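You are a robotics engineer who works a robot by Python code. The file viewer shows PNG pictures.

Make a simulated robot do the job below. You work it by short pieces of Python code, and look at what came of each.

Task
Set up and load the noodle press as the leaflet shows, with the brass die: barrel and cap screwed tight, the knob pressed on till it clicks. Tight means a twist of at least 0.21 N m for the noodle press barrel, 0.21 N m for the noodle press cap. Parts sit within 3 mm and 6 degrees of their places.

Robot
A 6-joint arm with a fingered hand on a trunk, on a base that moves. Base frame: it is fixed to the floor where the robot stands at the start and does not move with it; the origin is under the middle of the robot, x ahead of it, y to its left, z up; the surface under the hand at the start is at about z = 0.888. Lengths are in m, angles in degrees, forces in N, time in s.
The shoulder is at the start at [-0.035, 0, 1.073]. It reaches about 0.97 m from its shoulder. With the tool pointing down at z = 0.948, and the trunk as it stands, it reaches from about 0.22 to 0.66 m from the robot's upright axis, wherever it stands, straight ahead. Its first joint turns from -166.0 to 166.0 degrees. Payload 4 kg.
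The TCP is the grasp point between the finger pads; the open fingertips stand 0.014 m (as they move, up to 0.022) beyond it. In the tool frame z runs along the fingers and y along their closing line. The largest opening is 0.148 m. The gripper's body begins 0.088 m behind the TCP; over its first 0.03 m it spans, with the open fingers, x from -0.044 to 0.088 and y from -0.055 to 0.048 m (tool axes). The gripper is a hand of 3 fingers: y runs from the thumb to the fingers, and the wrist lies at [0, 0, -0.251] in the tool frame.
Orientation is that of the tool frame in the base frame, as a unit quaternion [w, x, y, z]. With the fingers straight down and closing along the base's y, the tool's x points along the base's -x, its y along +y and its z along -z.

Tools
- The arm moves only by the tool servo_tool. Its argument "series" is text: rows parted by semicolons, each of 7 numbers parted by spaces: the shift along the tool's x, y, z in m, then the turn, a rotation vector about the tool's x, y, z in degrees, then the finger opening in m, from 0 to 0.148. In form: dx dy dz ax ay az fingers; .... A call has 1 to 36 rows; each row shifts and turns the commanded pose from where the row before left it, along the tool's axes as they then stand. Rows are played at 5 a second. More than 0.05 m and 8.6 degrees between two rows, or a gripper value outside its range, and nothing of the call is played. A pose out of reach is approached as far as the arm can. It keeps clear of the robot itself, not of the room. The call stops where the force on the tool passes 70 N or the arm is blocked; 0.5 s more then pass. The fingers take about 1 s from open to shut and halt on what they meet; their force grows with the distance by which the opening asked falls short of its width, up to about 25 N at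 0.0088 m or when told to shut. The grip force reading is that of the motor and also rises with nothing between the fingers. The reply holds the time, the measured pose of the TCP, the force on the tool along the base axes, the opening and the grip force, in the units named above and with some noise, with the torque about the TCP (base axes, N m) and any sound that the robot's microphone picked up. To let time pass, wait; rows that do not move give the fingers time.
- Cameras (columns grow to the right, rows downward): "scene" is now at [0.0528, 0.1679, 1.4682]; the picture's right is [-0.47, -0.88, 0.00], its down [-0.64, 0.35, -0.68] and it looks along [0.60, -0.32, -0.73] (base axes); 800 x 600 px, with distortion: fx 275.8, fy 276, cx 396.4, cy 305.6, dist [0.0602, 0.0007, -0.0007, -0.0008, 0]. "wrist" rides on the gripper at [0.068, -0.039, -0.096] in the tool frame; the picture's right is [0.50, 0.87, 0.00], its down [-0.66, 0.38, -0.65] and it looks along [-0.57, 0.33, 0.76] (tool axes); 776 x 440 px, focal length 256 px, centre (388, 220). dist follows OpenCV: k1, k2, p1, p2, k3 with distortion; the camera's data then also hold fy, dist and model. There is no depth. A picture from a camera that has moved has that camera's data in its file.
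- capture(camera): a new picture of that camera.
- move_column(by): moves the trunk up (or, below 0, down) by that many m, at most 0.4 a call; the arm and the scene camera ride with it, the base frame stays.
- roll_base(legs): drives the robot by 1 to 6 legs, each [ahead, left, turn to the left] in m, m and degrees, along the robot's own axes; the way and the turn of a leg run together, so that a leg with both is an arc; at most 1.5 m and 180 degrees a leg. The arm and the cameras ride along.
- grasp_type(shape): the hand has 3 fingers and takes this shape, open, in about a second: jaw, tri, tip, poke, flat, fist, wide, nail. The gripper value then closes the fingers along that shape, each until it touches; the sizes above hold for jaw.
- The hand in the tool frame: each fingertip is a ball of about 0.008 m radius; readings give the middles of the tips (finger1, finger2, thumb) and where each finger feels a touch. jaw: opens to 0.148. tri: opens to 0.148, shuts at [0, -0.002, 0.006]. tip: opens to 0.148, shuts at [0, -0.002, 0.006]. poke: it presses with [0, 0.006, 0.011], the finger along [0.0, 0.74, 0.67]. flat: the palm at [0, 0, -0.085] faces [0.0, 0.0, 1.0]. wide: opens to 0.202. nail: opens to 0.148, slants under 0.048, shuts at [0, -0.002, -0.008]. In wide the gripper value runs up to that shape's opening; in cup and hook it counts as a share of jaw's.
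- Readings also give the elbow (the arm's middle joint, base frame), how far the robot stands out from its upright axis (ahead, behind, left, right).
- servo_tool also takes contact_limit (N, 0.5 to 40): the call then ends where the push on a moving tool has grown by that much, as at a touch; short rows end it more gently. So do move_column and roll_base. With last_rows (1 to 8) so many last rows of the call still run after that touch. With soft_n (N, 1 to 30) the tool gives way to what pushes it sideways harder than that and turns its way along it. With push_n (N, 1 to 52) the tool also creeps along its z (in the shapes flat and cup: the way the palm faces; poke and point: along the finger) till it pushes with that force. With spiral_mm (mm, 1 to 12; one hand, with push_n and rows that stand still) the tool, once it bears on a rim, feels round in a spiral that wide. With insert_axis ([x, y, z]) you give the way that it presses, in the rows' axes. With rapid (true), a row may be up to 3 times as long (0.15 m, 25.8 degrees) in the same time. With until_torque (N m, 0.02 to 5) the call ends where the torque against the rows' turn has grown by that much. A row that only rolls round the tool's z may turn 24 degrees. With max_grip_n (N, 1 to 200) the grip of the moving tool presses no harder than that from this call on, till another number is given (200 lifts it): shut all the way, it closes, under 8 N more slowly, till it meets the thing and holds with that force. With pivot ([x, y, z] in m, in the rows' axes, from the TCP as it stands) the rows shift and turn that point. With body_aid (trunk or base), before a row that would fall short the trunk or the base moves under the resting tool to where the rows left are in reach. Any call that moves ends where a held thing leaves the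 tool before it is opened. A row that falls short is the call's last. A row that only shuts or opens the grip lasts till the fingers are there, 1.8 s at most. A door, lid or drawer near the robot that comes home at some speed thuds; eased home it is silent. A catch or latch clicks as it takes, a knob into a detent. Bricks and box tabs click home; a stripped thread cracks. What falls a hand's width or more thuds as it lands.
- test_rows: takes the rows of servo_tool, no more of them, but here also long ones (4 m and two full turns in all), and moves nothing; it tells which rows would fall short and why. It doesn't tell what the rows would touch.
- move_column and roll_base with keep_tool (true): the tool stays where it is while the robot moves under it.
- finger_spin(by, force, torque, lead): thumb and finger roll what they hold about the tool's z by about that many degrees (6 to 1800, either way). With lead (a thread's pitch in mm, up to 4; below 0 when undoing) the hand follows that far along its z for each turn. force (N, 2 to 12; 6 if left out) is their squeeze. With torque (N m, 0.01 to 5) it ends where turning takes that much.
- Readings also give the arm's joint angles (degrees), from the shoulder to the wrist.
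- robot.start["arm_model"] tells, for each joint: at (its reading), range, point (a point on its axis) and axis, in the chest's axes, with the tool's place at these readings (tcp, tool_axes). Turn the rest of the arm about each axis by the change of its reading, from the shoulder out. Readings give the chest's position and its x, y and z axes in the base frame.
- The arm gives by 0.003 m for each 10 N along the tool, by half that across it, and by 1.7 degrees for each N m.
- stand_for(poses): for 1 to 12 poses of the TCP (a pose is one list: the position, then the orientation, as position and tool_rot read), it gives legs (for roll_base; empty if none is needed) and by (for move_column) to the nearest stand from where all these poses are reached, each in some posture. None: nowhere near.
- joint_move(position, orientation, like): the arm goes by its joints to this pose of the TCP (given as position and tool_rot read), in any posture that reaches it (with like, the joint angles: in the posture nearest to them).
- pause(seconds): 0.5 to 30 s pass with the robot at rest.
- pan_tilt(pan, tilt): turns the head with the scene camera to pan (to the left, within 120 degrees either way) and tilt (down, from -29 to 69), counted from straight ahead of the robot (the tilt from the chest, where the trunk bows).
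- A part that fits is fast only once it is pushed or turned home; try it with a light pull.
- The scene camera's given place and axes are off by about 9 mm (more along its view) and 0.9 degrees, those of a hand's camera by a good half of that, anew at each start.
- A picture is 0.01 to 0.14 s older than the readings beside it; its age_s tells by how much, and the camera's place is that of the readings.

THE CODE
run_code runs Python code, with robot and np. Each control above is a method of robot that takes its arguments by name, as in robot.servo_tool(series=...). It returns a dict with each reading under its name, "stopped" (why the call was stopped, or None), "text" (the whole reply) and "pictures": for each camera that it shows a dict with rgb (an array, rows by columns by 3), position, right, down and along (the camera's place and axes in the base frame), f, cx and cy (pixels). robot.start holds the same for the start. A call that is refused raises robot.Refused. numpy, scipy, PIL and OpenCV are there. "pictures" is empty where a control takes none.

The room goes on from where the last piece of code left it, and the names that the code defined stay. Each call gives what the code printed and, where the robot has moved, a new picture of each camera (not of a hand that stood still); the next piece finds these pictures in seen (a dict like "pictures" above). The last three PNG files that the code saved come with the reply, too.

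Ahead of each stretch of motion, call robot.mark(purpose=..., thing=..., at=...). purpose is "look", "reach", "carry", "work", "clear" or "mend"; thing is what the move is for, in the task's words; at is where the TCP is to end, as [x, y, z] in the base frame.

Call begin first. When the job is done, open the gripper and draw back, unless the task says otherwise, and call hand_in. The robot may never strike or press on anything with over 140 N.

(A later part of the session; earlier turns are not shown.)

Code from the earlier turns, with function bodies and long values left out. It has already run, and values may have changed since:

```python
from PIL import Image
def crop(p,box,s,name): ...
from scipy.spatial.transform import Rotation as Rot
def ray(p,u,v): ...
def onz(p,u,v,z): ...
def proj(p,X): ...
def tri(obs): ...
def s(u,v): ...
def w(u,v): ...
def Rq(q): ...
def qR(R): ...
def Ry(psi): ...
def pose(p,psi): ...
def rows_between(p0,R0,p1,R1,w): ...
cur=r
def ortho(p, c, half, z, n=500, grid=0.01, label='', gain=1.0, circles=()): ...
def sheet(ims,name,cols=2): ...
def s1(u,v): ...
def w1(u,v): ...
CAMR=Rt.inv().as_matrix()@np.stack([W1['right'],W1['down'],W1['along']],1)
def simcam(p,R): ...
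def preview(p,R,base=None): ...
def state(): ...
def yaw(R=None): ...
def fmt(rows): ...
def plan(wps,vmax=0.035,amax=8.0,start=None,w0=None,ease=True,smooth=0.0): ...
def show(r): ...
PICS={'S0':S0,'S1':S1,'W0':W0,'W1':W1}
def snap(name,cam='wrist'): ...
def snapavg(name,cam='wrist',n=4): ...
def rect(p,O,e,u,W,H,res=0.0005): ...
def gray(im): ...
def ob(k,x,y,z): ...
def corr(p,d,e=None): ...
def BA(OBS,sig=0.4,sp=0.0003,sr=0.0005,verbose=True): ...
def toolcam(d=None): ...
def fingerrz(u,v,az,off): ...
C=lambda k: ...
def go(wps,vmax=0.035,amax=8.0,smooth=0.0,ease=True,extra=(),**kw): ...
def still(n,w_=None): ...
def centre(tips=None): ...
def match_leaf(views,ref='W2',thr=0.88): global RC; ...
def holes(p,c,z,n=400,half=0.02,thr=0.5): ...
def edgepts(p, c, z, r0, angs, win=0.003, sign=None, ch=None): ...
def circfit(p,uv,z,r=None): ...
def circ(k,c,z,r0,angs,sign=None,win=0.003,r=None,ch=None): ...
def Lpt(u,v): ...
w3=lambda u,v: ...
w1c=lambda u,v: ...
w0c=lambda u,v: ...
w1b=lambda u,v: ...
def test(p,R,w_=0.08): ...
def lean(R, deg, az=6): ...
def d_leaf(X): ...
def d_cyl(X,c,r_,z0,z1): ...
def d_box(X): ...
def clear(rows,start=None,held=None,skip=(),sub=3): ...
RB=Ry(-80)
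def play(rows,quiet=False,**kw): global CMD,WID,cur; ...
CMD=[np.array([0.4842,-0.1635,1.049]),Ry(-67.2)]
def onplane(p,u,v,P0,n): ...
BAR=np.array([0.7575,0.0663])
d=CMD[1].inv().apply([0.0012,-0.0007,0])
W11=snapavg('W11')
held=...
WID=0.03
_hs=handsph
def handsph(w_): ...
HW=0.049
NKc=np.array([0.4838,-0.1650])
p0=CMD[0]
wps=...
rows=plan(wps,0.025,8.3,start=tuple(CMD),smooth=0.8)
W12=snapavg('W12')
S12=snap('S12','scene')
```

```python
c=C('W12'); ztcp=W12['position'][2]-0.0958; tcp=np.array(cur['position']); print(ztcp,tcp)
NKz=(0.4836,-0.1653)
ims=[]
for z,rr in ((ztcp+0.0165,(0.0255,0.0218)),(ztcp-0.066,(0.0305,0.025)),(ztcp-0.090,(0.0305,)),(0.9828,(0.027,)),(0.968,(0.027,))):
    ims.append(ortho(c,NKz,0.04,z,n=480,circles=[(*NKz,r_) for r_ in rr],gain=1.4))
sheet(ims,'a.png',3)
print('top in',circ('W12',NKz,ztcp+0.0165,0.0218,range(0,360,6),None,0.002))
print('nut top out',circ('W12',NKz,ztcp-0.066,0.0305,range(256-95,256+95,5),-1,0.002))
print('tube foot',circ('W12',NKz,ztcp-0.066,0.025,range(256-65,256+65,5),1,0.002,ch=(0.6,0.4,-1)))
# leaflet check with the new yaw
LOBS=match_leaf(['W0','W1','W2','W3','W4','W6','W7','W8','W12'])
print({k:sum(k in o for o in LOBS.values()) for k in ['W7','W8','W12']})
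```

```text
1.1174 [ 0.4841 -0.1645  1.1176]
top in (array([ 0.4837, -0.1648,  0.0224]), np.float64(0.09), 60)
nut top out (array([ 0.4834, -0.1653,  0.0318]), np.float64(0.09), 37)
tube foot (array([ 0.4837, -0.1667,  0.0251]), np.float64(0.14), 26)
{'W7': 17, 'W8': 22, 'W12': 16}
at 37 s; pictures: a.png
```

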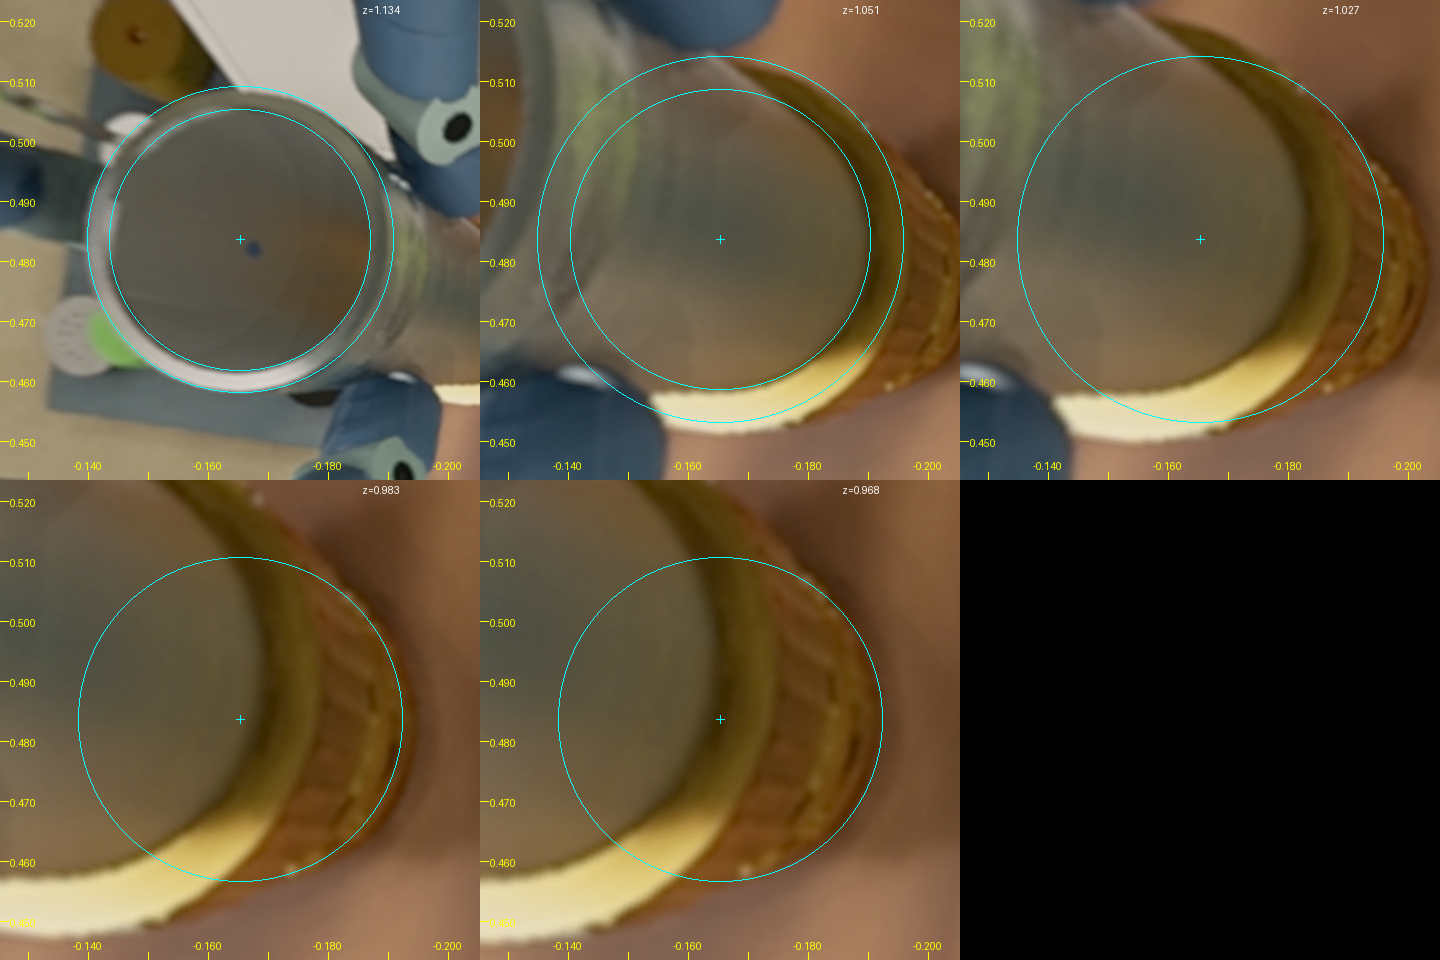

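```python
RN=Ry(46)
go([((0.4838,-0.1651,1.089),RN,0.03)],vmax=0.02)
go([((0.4838,-0.1651,1.055),RN,0.03)],vmax=0.002,ease=False,contact_limit=4)
W13=snapavg('W13'); S13=snap('S13','scene')
sheet([Image.fromarray((255*(p['rgb']/255.)**0.8).astype(np.uint8)).crop((300,50,460,290)).resize((640,960),Image.BICUBIC) for p in (W12,W13)],'a.png')
crop(S13,(390,220,490,360),7,'b.png')
```

```text
t 37.9 pos [0.4836, -0.1644, 1.09] yaw 46.1 tilt [ 0.0026 -0.0011] F [-0.3, -0.4, -2.4] T [-0.04, -0.02, 0.02] w 0.0488 g 24.6 j [18.1, 1.9, 0.0, 100.4, 3.2, 68.3, -160.6]
    fingertips: [[0.0242, 0.015, 0.0047], [-0.0263, 0.0153, 0.0045], [0.0002, -0.0304, 0.0051]]
    touch: [[0.0209, 0.0115, 0.0035], [-0.0234, 0.0125, 0.0049], [-0.001, -0.0247, 0.0047]]
    joints allow a turn about the tool's z of: [330.0, -10.0]
    stops so far: 1
    cmd [ 0.4838 -0.1651  1.089 ] yaw 46.0 [0. 0.]
t 40.5 pos [0.4844, -0.1655, 1.0742] yaw 46.1 tilt [ 0.0026 -0.0011] F [-0.9, -0.4, -1.4] T [-0.01, -0.05, -0.01] w 0.0488 g 25.1 j [18.1, 2.6, 0.0, 102.2, 3.3, 65.7, -160.7]
    fingertips: [[0.0242, 0.015, 0.0047], [-0.0265, 0.0141, 0.0051], [0.0002, -0.0304, 0.0051]]
    touch: [[0.0211, 0.012, 0.0042], [-0.0232, 0.0119, 0.0049], [-0.0011, -0.025, 0.0049]]
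    joints allow a turn about the tool's z of: [330.0, -10.0]
    stops so far: 1
    stopped in row 10: the force on the tool changed by as much as was asked; the commanded pose now lies on the row's line, as far along as the tool got
    cmd [ 0.4838 -0.1651  1.0742] yaw 46.0 [0. 0.]
at 40 s; pictures: scene, wrist, a.png, b.png
```

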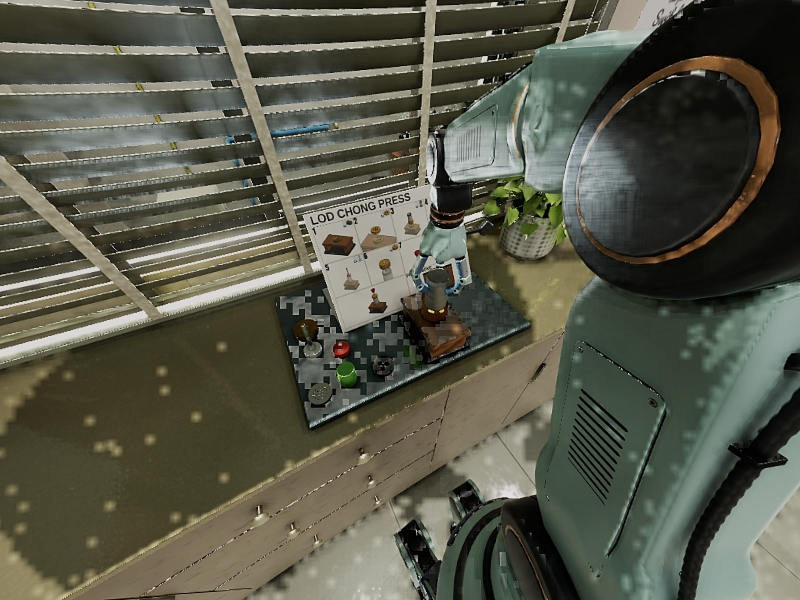

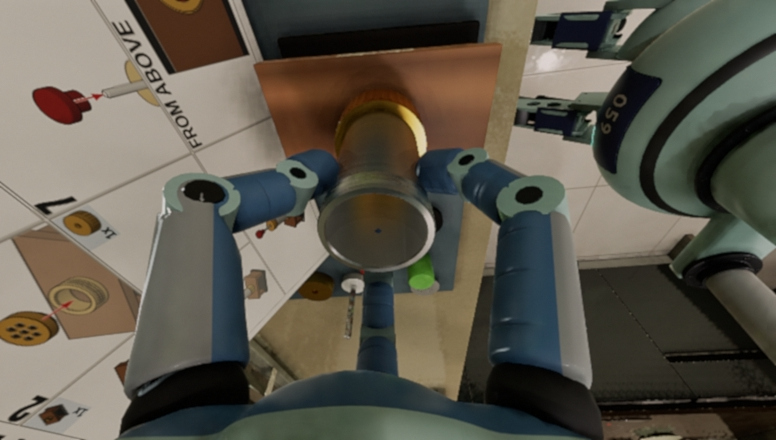

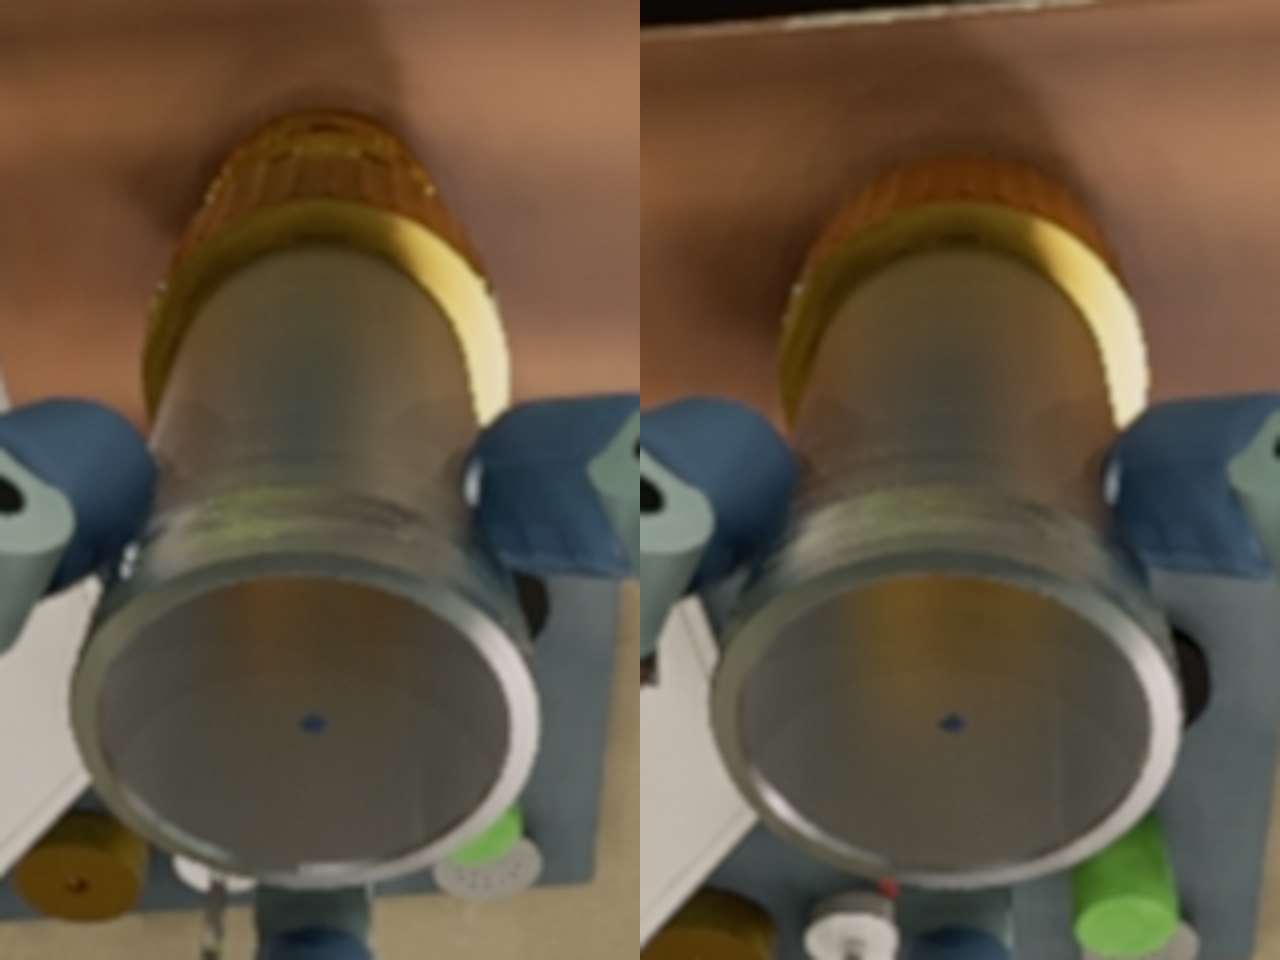

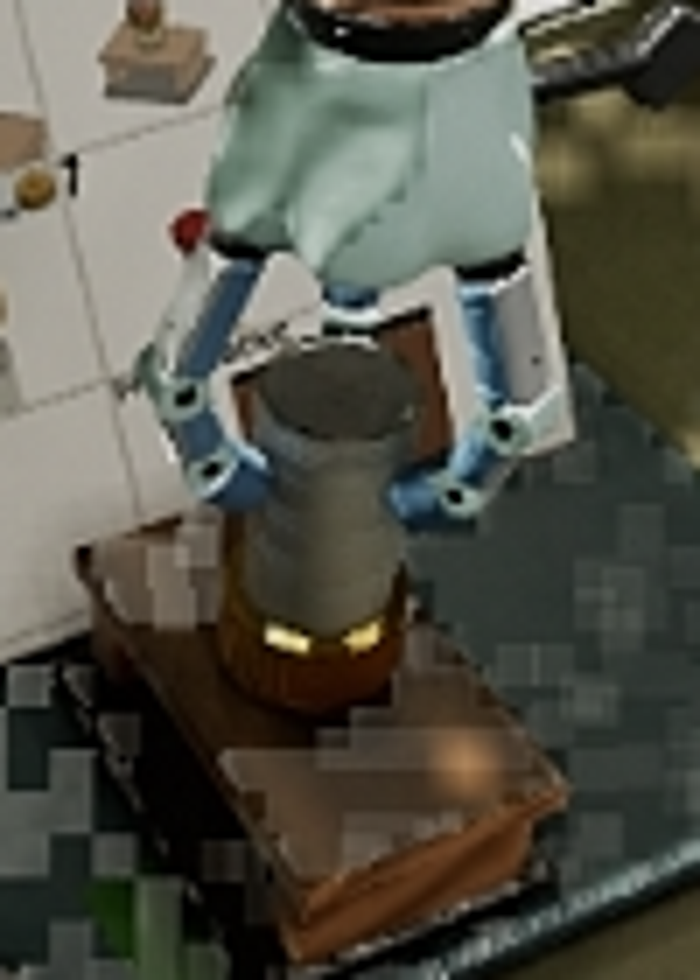

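```python
robot.mark(purpose="work",thing="barrel",at=[0.4838,-0.165,1.062])
play(still(5),push_n=7,spiral_mm=2)
W14=snapavg('W14'); S14=snap('S14','scene')
sheet([Image.fromarray((255*(p['rgb']/255.)**0.8).astype(np.uint8)).crop((300,50,460,290)).resize((640,960),Image.BICUBIC) for p in (W13,W14)],'a.png')
crop(S14,(390,220,490,360),7,'b.png')
```

```text
t 57.6 pos [0.4836, -0.1649, 1.0738] yaw 45.9 tilt [ 0.0026 -0.0011] F [0.8, -2.5, -2.7] T [-0.05, -0.04, -0.06] w 0.0494 g 25.0 j [17.9, 2.5, 0.0, 102.4, 3.2, 65.7, -160.4]
    mean force: [-0.09, 0.38, 0.89]
    fingertips: [[0.0261, 0.014, 0.0033], [-0.0265, 0.0141, 0.0051], [-0.0002, -0.0305, 0.0048]]
    touch: [[0.0221, 0.0106, 0.004], [-0.0218, 0.0115, 0.0046], [-0.0003, -0.0257, 0.0048]]
    joints allow a turn about the tool's z of: [330.0, -10.0]
    the tool went since the first touch: [-0.0004, 0.0006, 0.0001]
    stops so far: 1
    cmd [ 0.4836 -0.1649  1.0738] yaw 45.9 [ 0.0026 -0.0011]
at 58 s; pictures: scene, wrist, a.png, b.png
```

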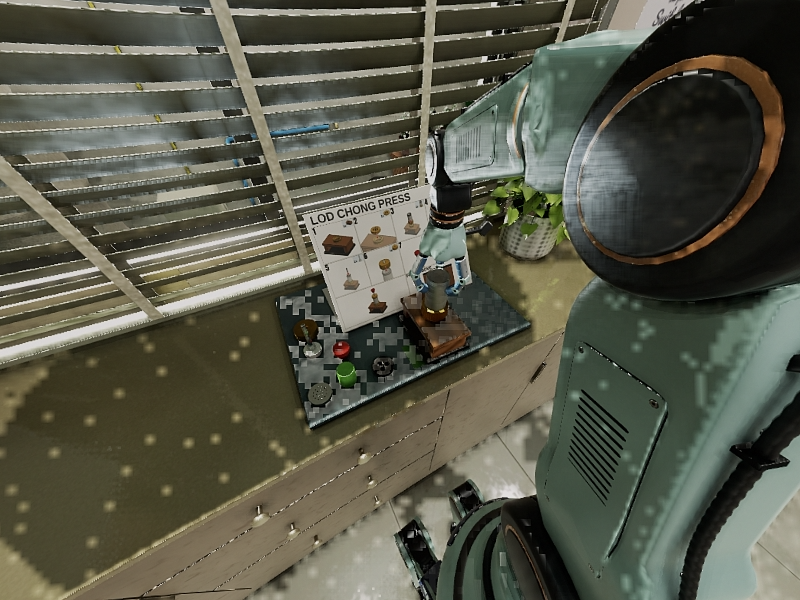

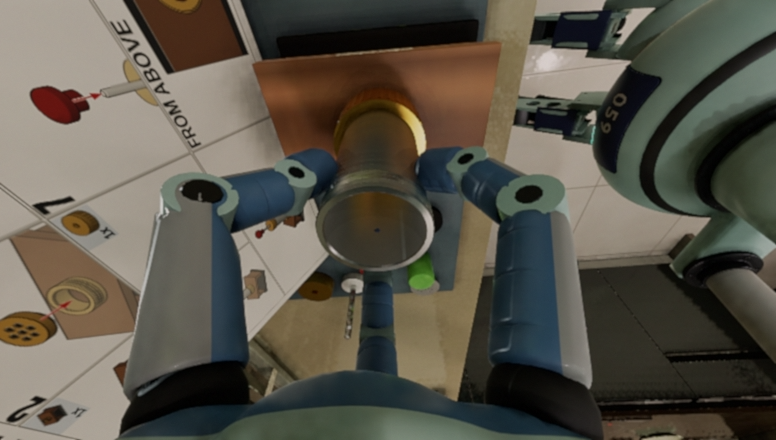

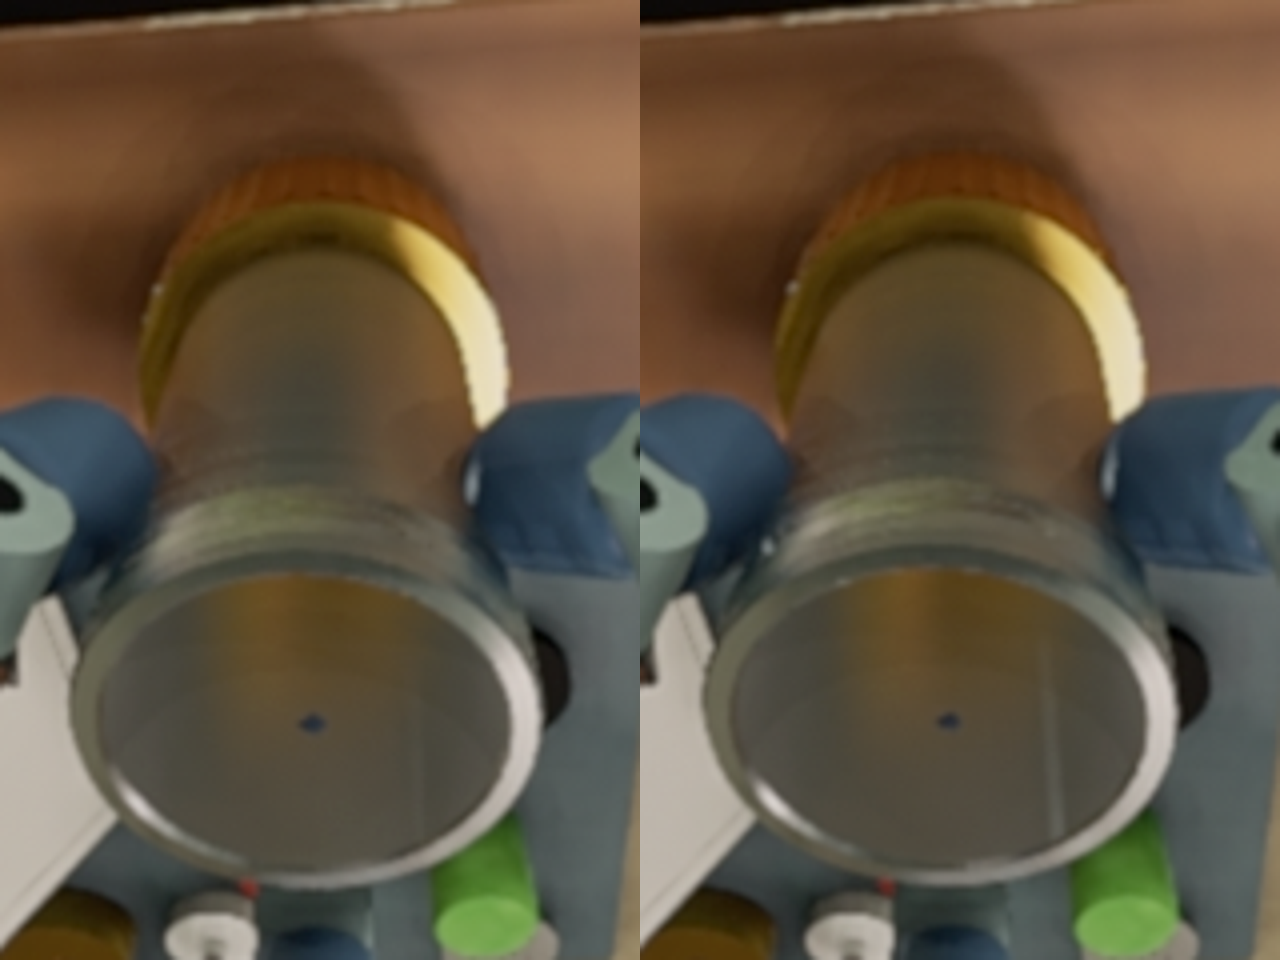

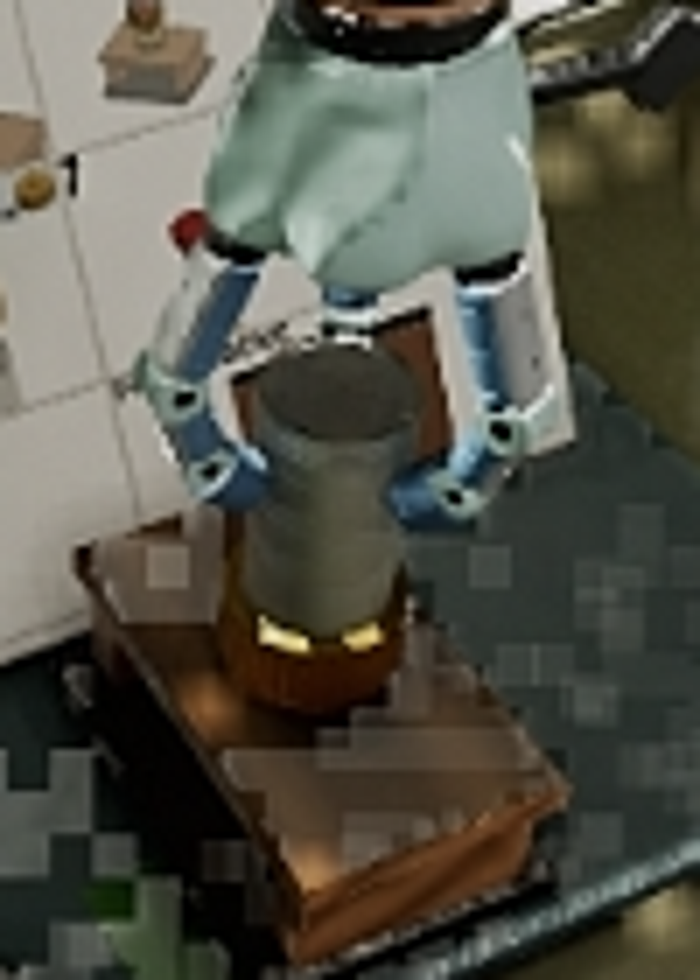

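```python
def intool(k,X): return PICS[k]['R'].inv().apply(np.array(X)-camtcp(k))
def camR(k):
    p=PICS[k]; M=np.stack([p['right'],p['down'],p['along']],1); return Rot.from_matrix(M@CAMR.T)
def camtcp(k): return PICS[k]['position']-camR(k).apply([0.0685,-0.0393,-0.0958])
zt=camtcp('W14')[2]
a=circ('W14',NKz,zt+0.0168,0.0222,range(0,360,6),None,0.002); b=circ('W14',NKz,zt-0.065,0.0318,range(256-95,256+95,5),-1,0.002)
print(a,b,camtcp('W14')); print(intool('W14',[*a[0][:2],zt+0.0168]),intool('W14',[*b[0][:2],zt-0.065]),centre())
def turn_rows(angles,c=(0,0),dz=0.0):
    rows=[]
    c=np.array([c[0],c[1],0.])
    for a in angles:
        d=c-Rot.from_euler('z',a,degrees=True).apply(c)
        rows.append([d[0],d[1],dz*a/360,0,0,a,WID])
    return rows
play([[0,0,0,0,0,a,WID] for a in [6,12,15,15,15,15,15,15,12]],push_n=5,until_torque=0.3)
W15=snapavg('W15'); S15=snap('S15','scene'); crop(S15,(390,220,490,360),7,'b.png')
```

```text
(array([ 0.4841, -0.1644,  0.0223]), np.float64(0.11), 60) (array([ 0.4838, -0.1656,  0.0309]), np.float64(0.11), 35) [ 0.4838 -0.1634  1.0745]
[ 0.0005 -0.001  -0.0168] [ 0.0016 -0.0014  0.065 ] (array([-0.0002, -0.0005]), np.float64(0.030038115924701743))
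t 59.9 pos [0.4839, -0.1643, 1.073] yaw -74.1 tilt [ 0.002 -0.004] F [2.3, -2.0, 1.0] T [-0.02, -0.01, 0.05] w 0.0497 g 25.2 j [17.8, 2.6, 0.0, 102.3, 3.1, 65.7, -40.3]
    fingertips: [[0.0243, 0.0143, 0.0036], [-0.027, 0.0139, 0.0043], [0.0005, -0.0304, 0.0038]]
    touch: [[0.0209, 0.0125, 0.0038], [-0.0225, 0.0121, 0.004], [-0.0012, -0.0251, 0.0038]]
    joints allow a turn about the tool's z of: [210.0, -130.0]
    stops so far: 1
    cmd [ 0.4839 -0.1643  1.073 ] yaw -74.1 [ 0.002 -0.004]
at 60 s; pictures: scene, wrist, b.png
```

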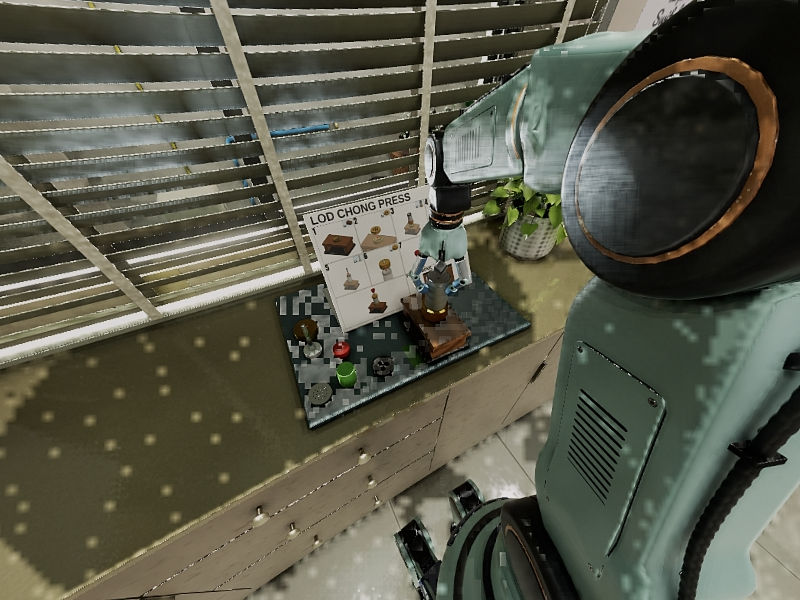

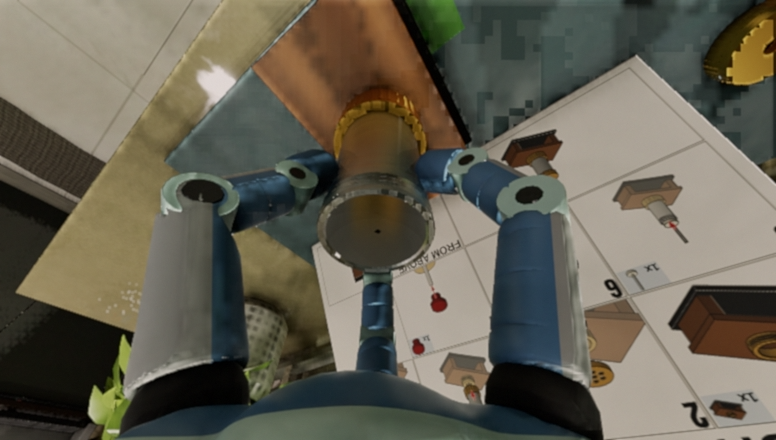

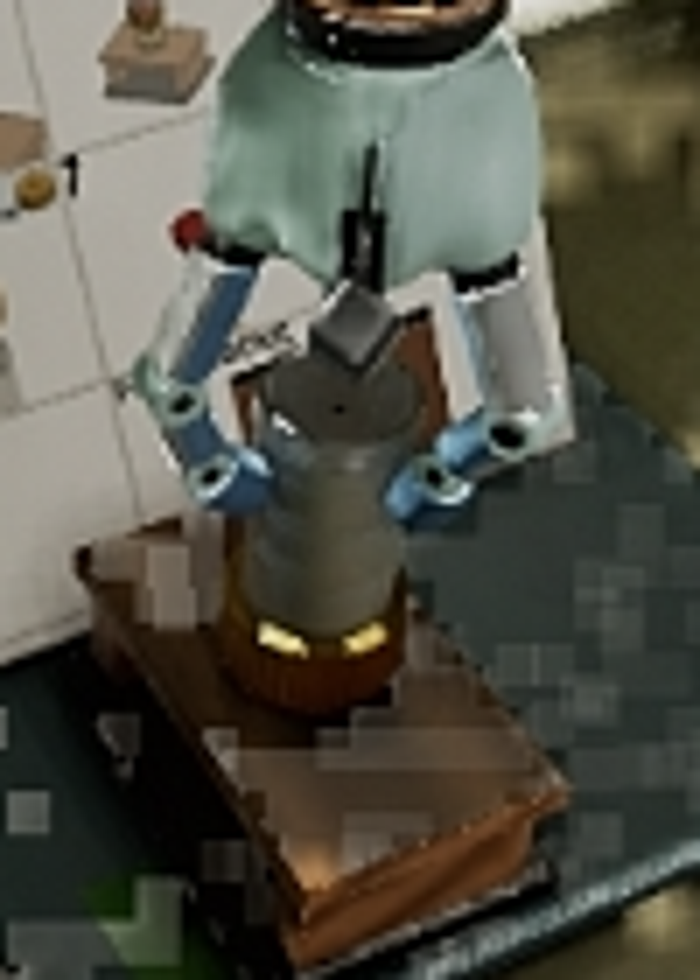

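```python
play([[0,0,0,0,0,a,WID] for a in [6]+[12]*16+[6]],push_n=5,until_torque=0.3)
W16=snapavg('W16'); S16=snap('S16','scene'); 
sheet([Image.fromarray(p['rgb']).crop((395,250,480,365)).resize((595,805),Image.BICUBIC) for p in (S14,S16)],'b.png')
```

```text
t 64.0 pos [0.485, -0.1653, 1.0717] yaw 81.8 tilt [ 0.0037 -0.0074] F [1.4, -2.5, 0.0] T [0.01, -0.05, 0.05] w 0.0492 g 25.2 j [17.8, 2.6, 0.0, 102.7, 2.9, 65.2, 164.0]
    fingertips: [[0.0261, 0.0138, 0.0048], [-0.0258, 0.0137, 0.0038], [-0.0001, -0.0295, 0.0043]]
    touch: [[0.0216, 0.0127, 0.0042], [-0.0223, 0.012, 0.0041], [-0.0005, -0.0257, 0.0046]]
    joints allow a turn about the tool's z of: [0.0, -330.0]
    stops so far: 1
    cmd [ 0.485  -0.1653  1.0717] yaw 81.8 [ 0.0037 -0.0074]
at 64 s; pictures: scene, wrist, b.png
```

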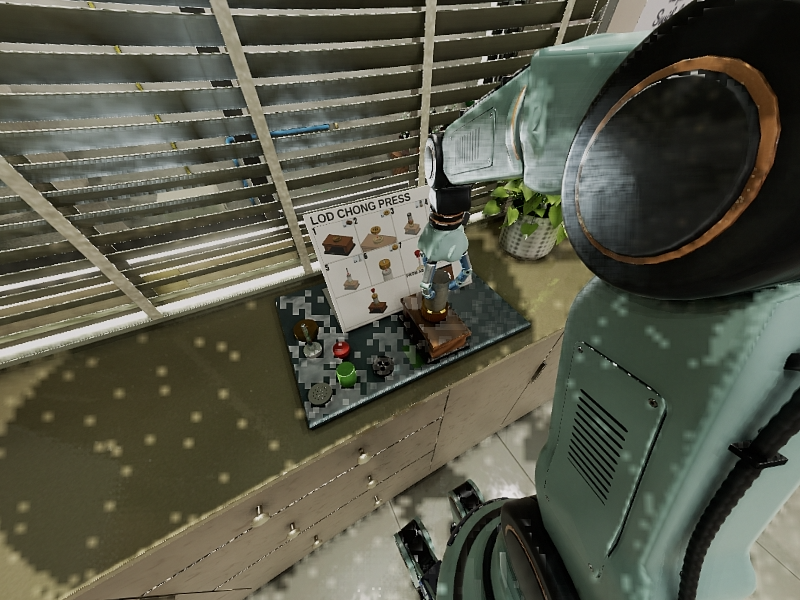

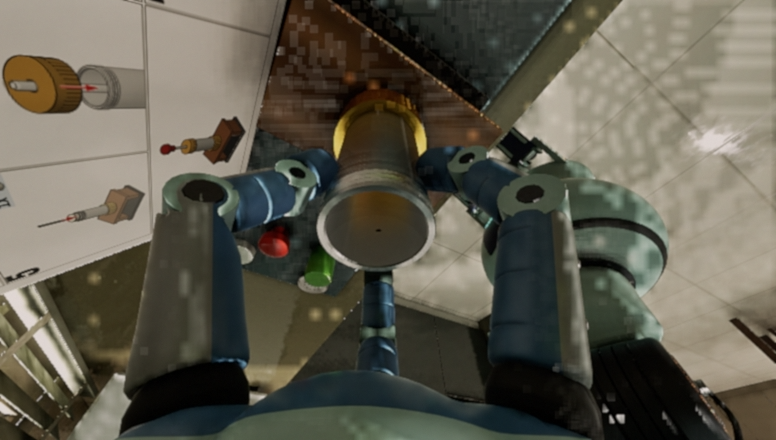

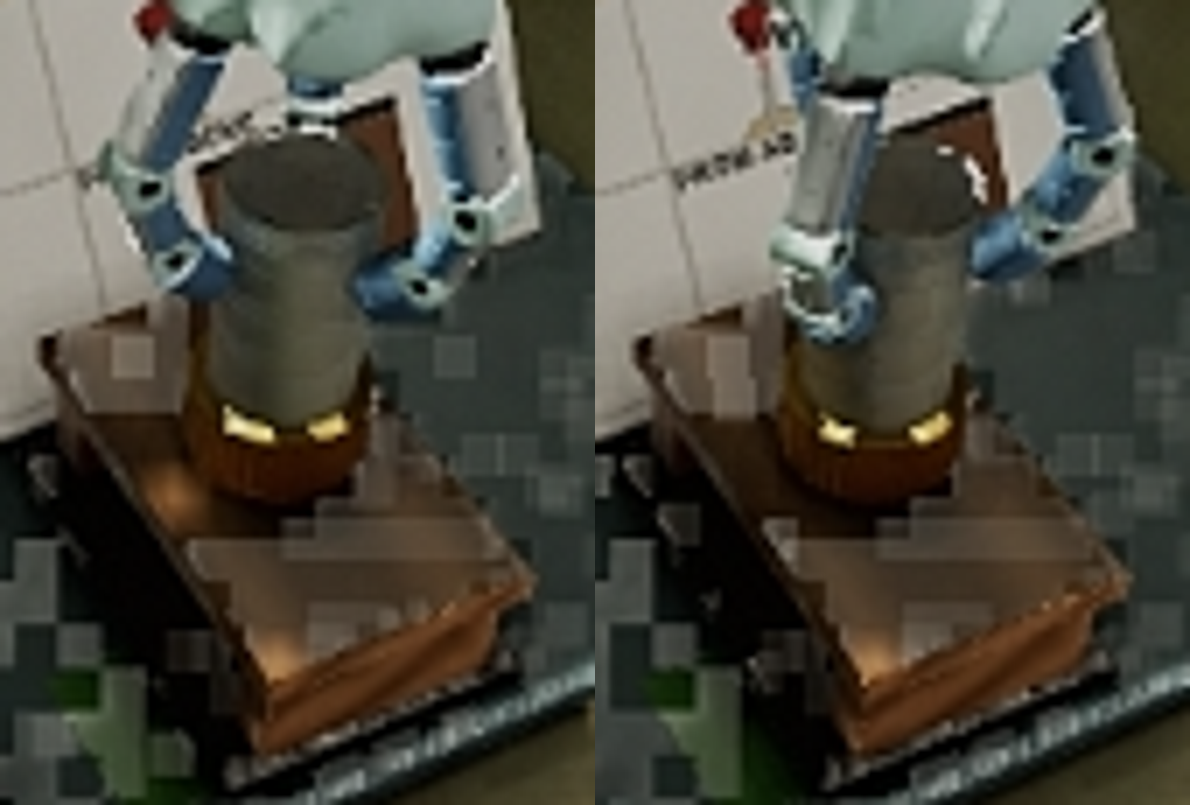

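```python
AX=np.array([0.4840,-0.1650])
def regrip(zt,wopen,grip,psi0=46,wshut=0.03,xy=None):
    global CMD
    xy=AX if xy is None else xy
    p,R=CMD; psi=yaw(R); back=(psi0-psi)%360
    Rl=Ry(psi)
    rows=[[0,0,0,0,0,0,wopen-0.008],[0,0,0,0,0,0,wopen]]
    rows.append(list(R.inv().apply(np.r_[xy,zt]-p))+list((R.inv()*Rl).as_rotvec(degrees=True))+[wopen])
    n=int(np.ceil((back-24)/24)); a=[12]+[(back-24)/n]*n+[12]
    rows+=[[0,0,0,0,0,-x,wopen] for x in a]
    rows+=[[0,0,0,0,0,0,wopen-0.012],[0,0,0,0,0,0,wshut]]
    return play(rows,max_grip_n=grip)
def screw(total=324,step=11,tq=0.16,push=4):
    n=int(np.ceil((total-12)/step))
    return play([[0,0,0,0,0,a,WID] for a in [6]+[(total-12)/n]*n+[6]],push_n=push,until_torque=tq)
regrip(1.0715,0.068,15); print(centre())
if not cur['stopped']: screw()
W17=snapavg('W17'); S17=snap('S17','scene'); 
sheet([Image.fromarray(p['rgb']).crop((395,250,480,365)).resize((595,805),Image.BICUBIC) for p in (S14,S17)],'b.png')
```

```text
t 70.9 pos [0.4826, -0.1633, 1.0698] yaw 46.3 tilt [-0.0024  0.0055] F [1.5, 0.5, -0.1] T [0.01, 0.0, -0.04] w 0.0485 g 14.7 j [18.0, 2.8, 0.0, 102.6, 3.5, 65.6, -160.9]
    mean force: [0.85, -0.25, 1.08]
    fingertips: [[0.0252, 0.0151, 0.0054], [-0.0246, 0.0138, 0.0048], [0.0012, -0.0318, 0.0049]]
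    touch: [[0.0213, 0.011, 0.0051], [-0.0209, 0.0117, 0.0053], [-0.0008, -0.0275, 0.005]]
    joints allow a turn about the tool's z of: [330.0, -10.0]
    stops so far: 1
    cmd [ 0.484  -0.165   1.0715] yaw 46.0 [-0.  0.]
(array([ 0.0007, -0.002 ]), np.float64(0.029835686147079692))
t 77.7 pos [0.4819, -0.164, 1.0669] yaw 82.1 tilt [0.0004 0.0056] F [-1.6, -1.8, 5.0] T [-0.05, -0.04, 0.05] w 0.0492 g 14.6 j [18.1, 3.0, 0.0, 103.1, 3.6, 64.8, 163.0]
    fingertips: [[0.0256, 0.0146, 0.0029], [-0.0246, 0.0138, 0.0048], [0.0012, -0.0318, 0.0049]]
    touch: [[0.0224, 0.0113, 0.004], [-0.0204, 0.012, 0.005], [0.0003, -0.0263, 0.0053]]
    joints allow a turn about the tool's z of: [10.0, -330.0]
    stops so far: 1
    cmd [ 0.4819 -0.164   1.0669] yaw 82.1 [0.0004 0.0056]
at 78 s; pictures: scene, wrist, b.png
```

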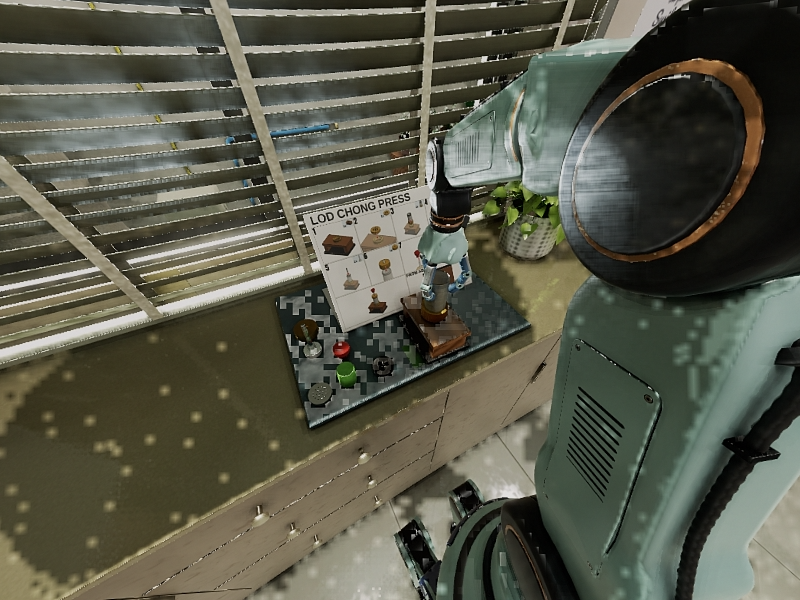

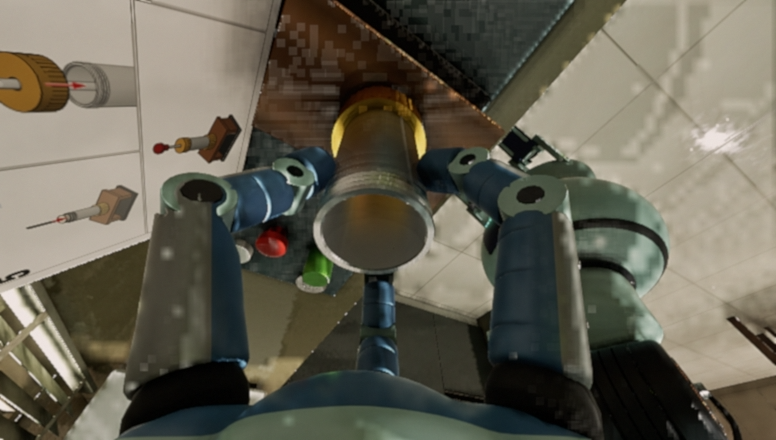

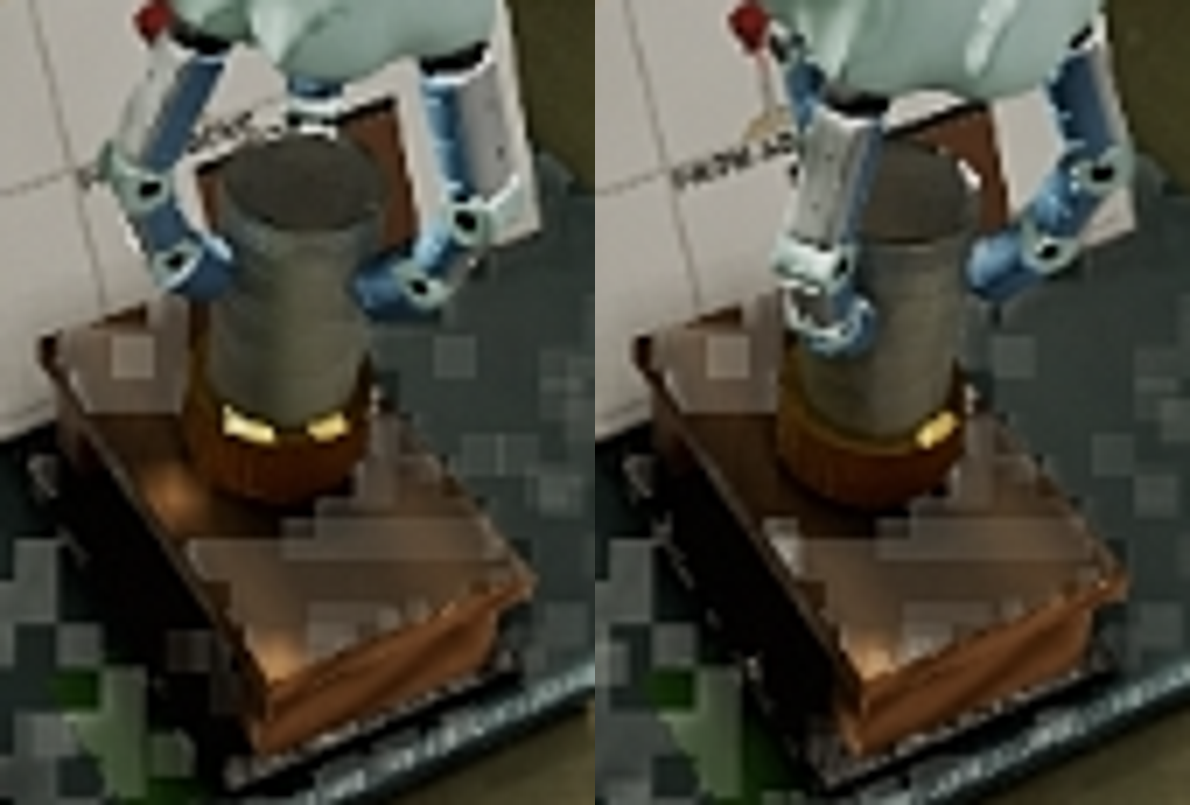

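```python
def withtilt(psi,t):
    v=np.array([t[0],t[1],-1.]); v/=np.linalg.norm(v); ax=np.cross([0,0,-1.],v); return Rot.from_rotvec(ax)*Ry(psi)
CMD=[np.array([0.4825,-0.1638,1.0665]),withtilt(yaw(),(-0.001,0.0045))]
regrip(1.0675,0.068,15); print(centre())
if not cur['stopped']: screw()
W18=snapavg('W18'); S18=snap('S18','scene'); 
sheet([Image.fromarray(p['rgb']).crop((395,250,480,365)).resize((595,805),Image.BICUBIC) for p in (S14,S18)],'b.png')
```

```text
t 84.3 pos [0.4838, -0.165, 1.0643] yaw 45.9 tilt [0. 0.] F [1.1, -1.2, -0.8] T [0.01, 0.02, -0.04] w 0.0471 g 15.1 j [17.9, 3.1, 0.0, 103.1, 3.2, 64.6, -160.4]
    mean force: [0.38, -0.63, 0.41]
    fingertips: [[0.0258, 0.0148, 0.0045], [-0.0266, 0.0145, 0.0047], [0.0, -0.0302, 0.0045]]
    touch: [[0.0213, 0.0139, 0.0049], [-0.0223, 0.012, 0.0049], [-0.0003, -0.0254, 0.0051]]
    joints allow a turn about the tool's z of: [330.0, -10.0]
    stops so far: 1
    cmd [ 0.484  -0.165   1.0675] yaw 46.0 [-0. -0.]
(array([-0.0003, -0.0001]), np.float64(0.03007849517566722))
t 90.9 pos [0.4835, -0.1647, 1.0607] yaw 82.0 tilt [0.0015 0.0013] F [0.8, -0.2, 2.8] T [-0.04, -0.01, 0.03] w 0.0476 g 14.8 j [18.1, 3.4, 0.0, 103.3, 3.6, 64.1, 163.2]
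    fingertips: [[0.0256, 0.0138, 0.0052], [-0.0253, 0.0137, 0.0054], [0.0, -0.0302, 0.0045]]
    touch: [[0.0215, 0.0115, 0.0042], [-0.0217, 0.0132, 0.0048], [0.0004, -0.0251, 0.0049]]
    joints allow a turn about the tool's z of: [10.0, -330.0]
    stops so far: 1
    cmd [ 0.4835 -0.1647  1.0607] yaw 82.0 [0.0015 0.0013]
at 91 s; pictures: scene, wrist, b.png
```

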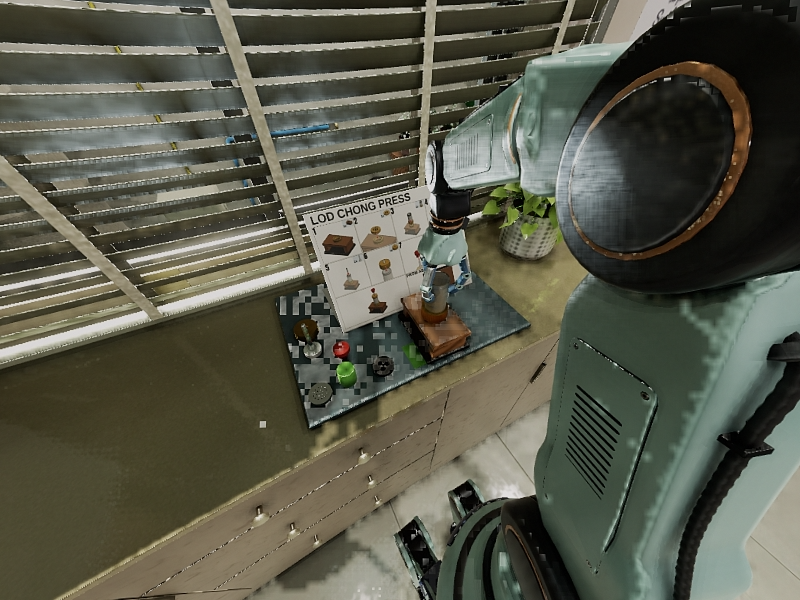

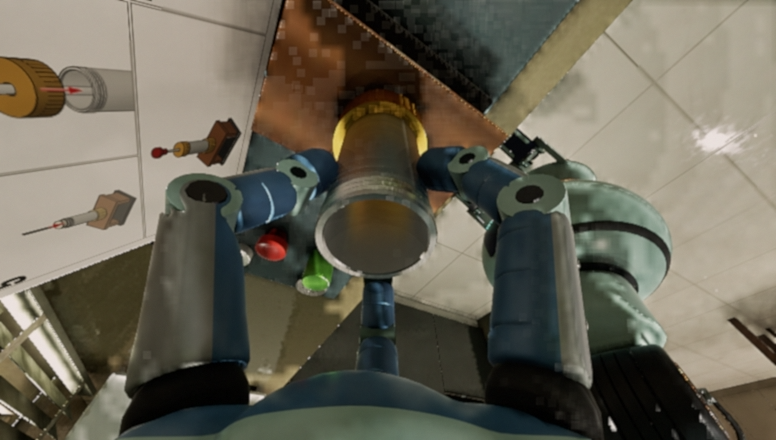

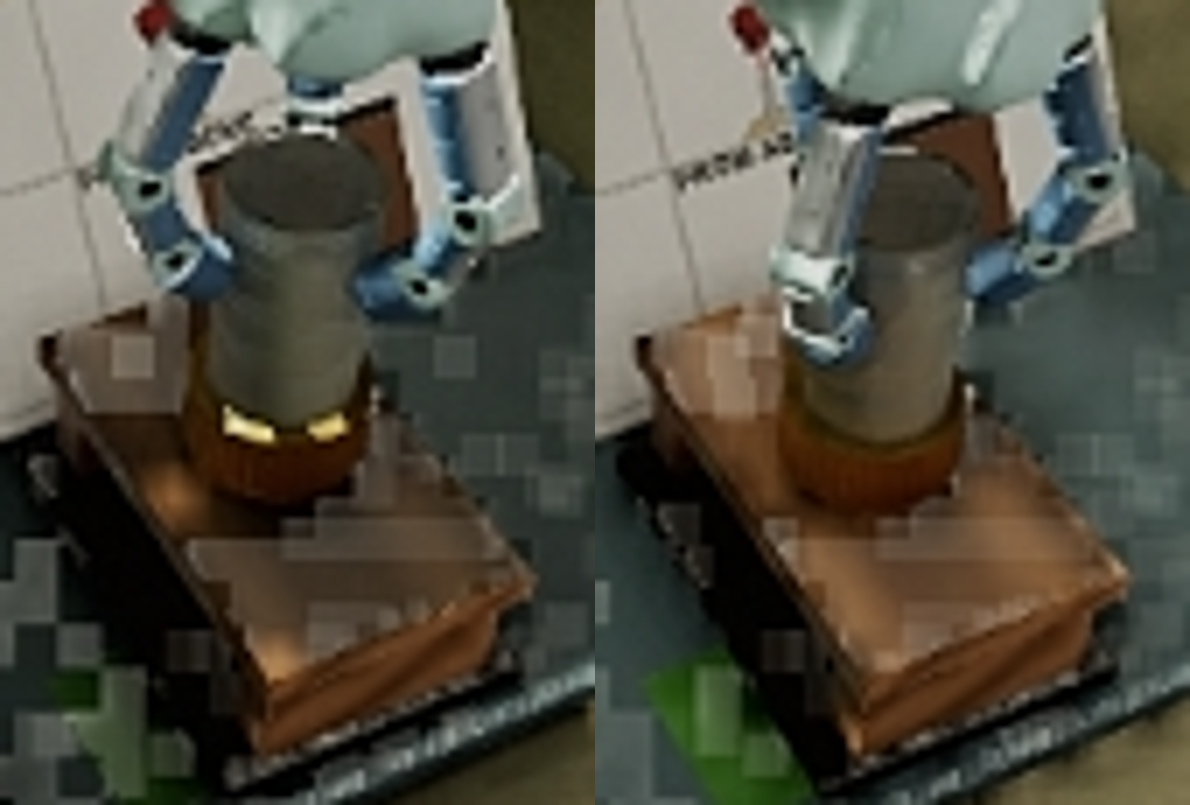

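```python
CMD=[np.array([0.484,-0.165,1.0585]),Ry(yaw())]
regrip(1.0625,0.068,15); print(centre())
if not cur['stopped']: screw(step=10)
W19=snapavg('W19'); S19=snap('S19','scene'); 
sheet([Image.fromarray(p['rgb']).crop((395,250,480,365)).resize((595,805),Image.BICUBIC) for p in (S14,S19)],'b.png')
```

```text
t 97.4 pos [0.4847, -0.1638, 1.0648] yaw 46.3 tilt [-0.0026  0.0011] F [-0.1, 0.1, 0.2] T [-0.02, -0.02, 0.01] w 0.0488 g 15.1 j [17.8, 3.2, 0.0, 103.1, 3.2, 64.6, -160.7]
    mean force: [-0.34, 0.6, 0.61]
    fingertips: [[0.0266, 0.0156, 0.0043], [-0.0252, 0.0147, 0.0049], [-0.0004, -0.0309, 0.0054]]
    touch: [[0.0217, 0.0123, 0.0047], [-0.0211, 0.0124, 0.0057], [0.0013, -0.026, 0.0052]]
    joints allow a turn about the tool's z of: [330.0, -10.0]
    stops so far: 1
    cmd [ 0.484  -0.165   1.0625] yaw 46.0 [0. 0.]
(array([ 0.001 , -0.0006]), np.float64(0.030322154055763183))
t 101.9 pos [0.4841, -0.1649, 1.0623] yaw -126.0 tilt [-0.0036 -0.0018] F [1.1, 0.7, 0.5] T [-0.02, 0.0, 0.24] w 0.0489 g 14.1 j [17.8, 3.4, 0.0, 103.1, 3.1, 64.5, 11.6]
    fingertips: [[0.0261, 0.0138, 0.0054], [-0.0246, 0.0182, 0.0046], [-0.0009, -0.0298, 0.0052]]
    touch: [[0.0211, 0.0119, 0.0048], [-0.0201, 0.0153, 0.0048], [0.0004, -0.025, 0.0052]]
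    joints allow a turn about the tool's z of: [160.0, -180.0]
    stops so far: 1
    stopped in row 19: the torque grew by the amount asked; the commanded pose is now the measured one
    cmd [ 0.4841 -0.1649  1.0623] yaw -126.0 [-0.0036 -0.0018]
at 102 s; pictures: scene, wrist, b.png
```

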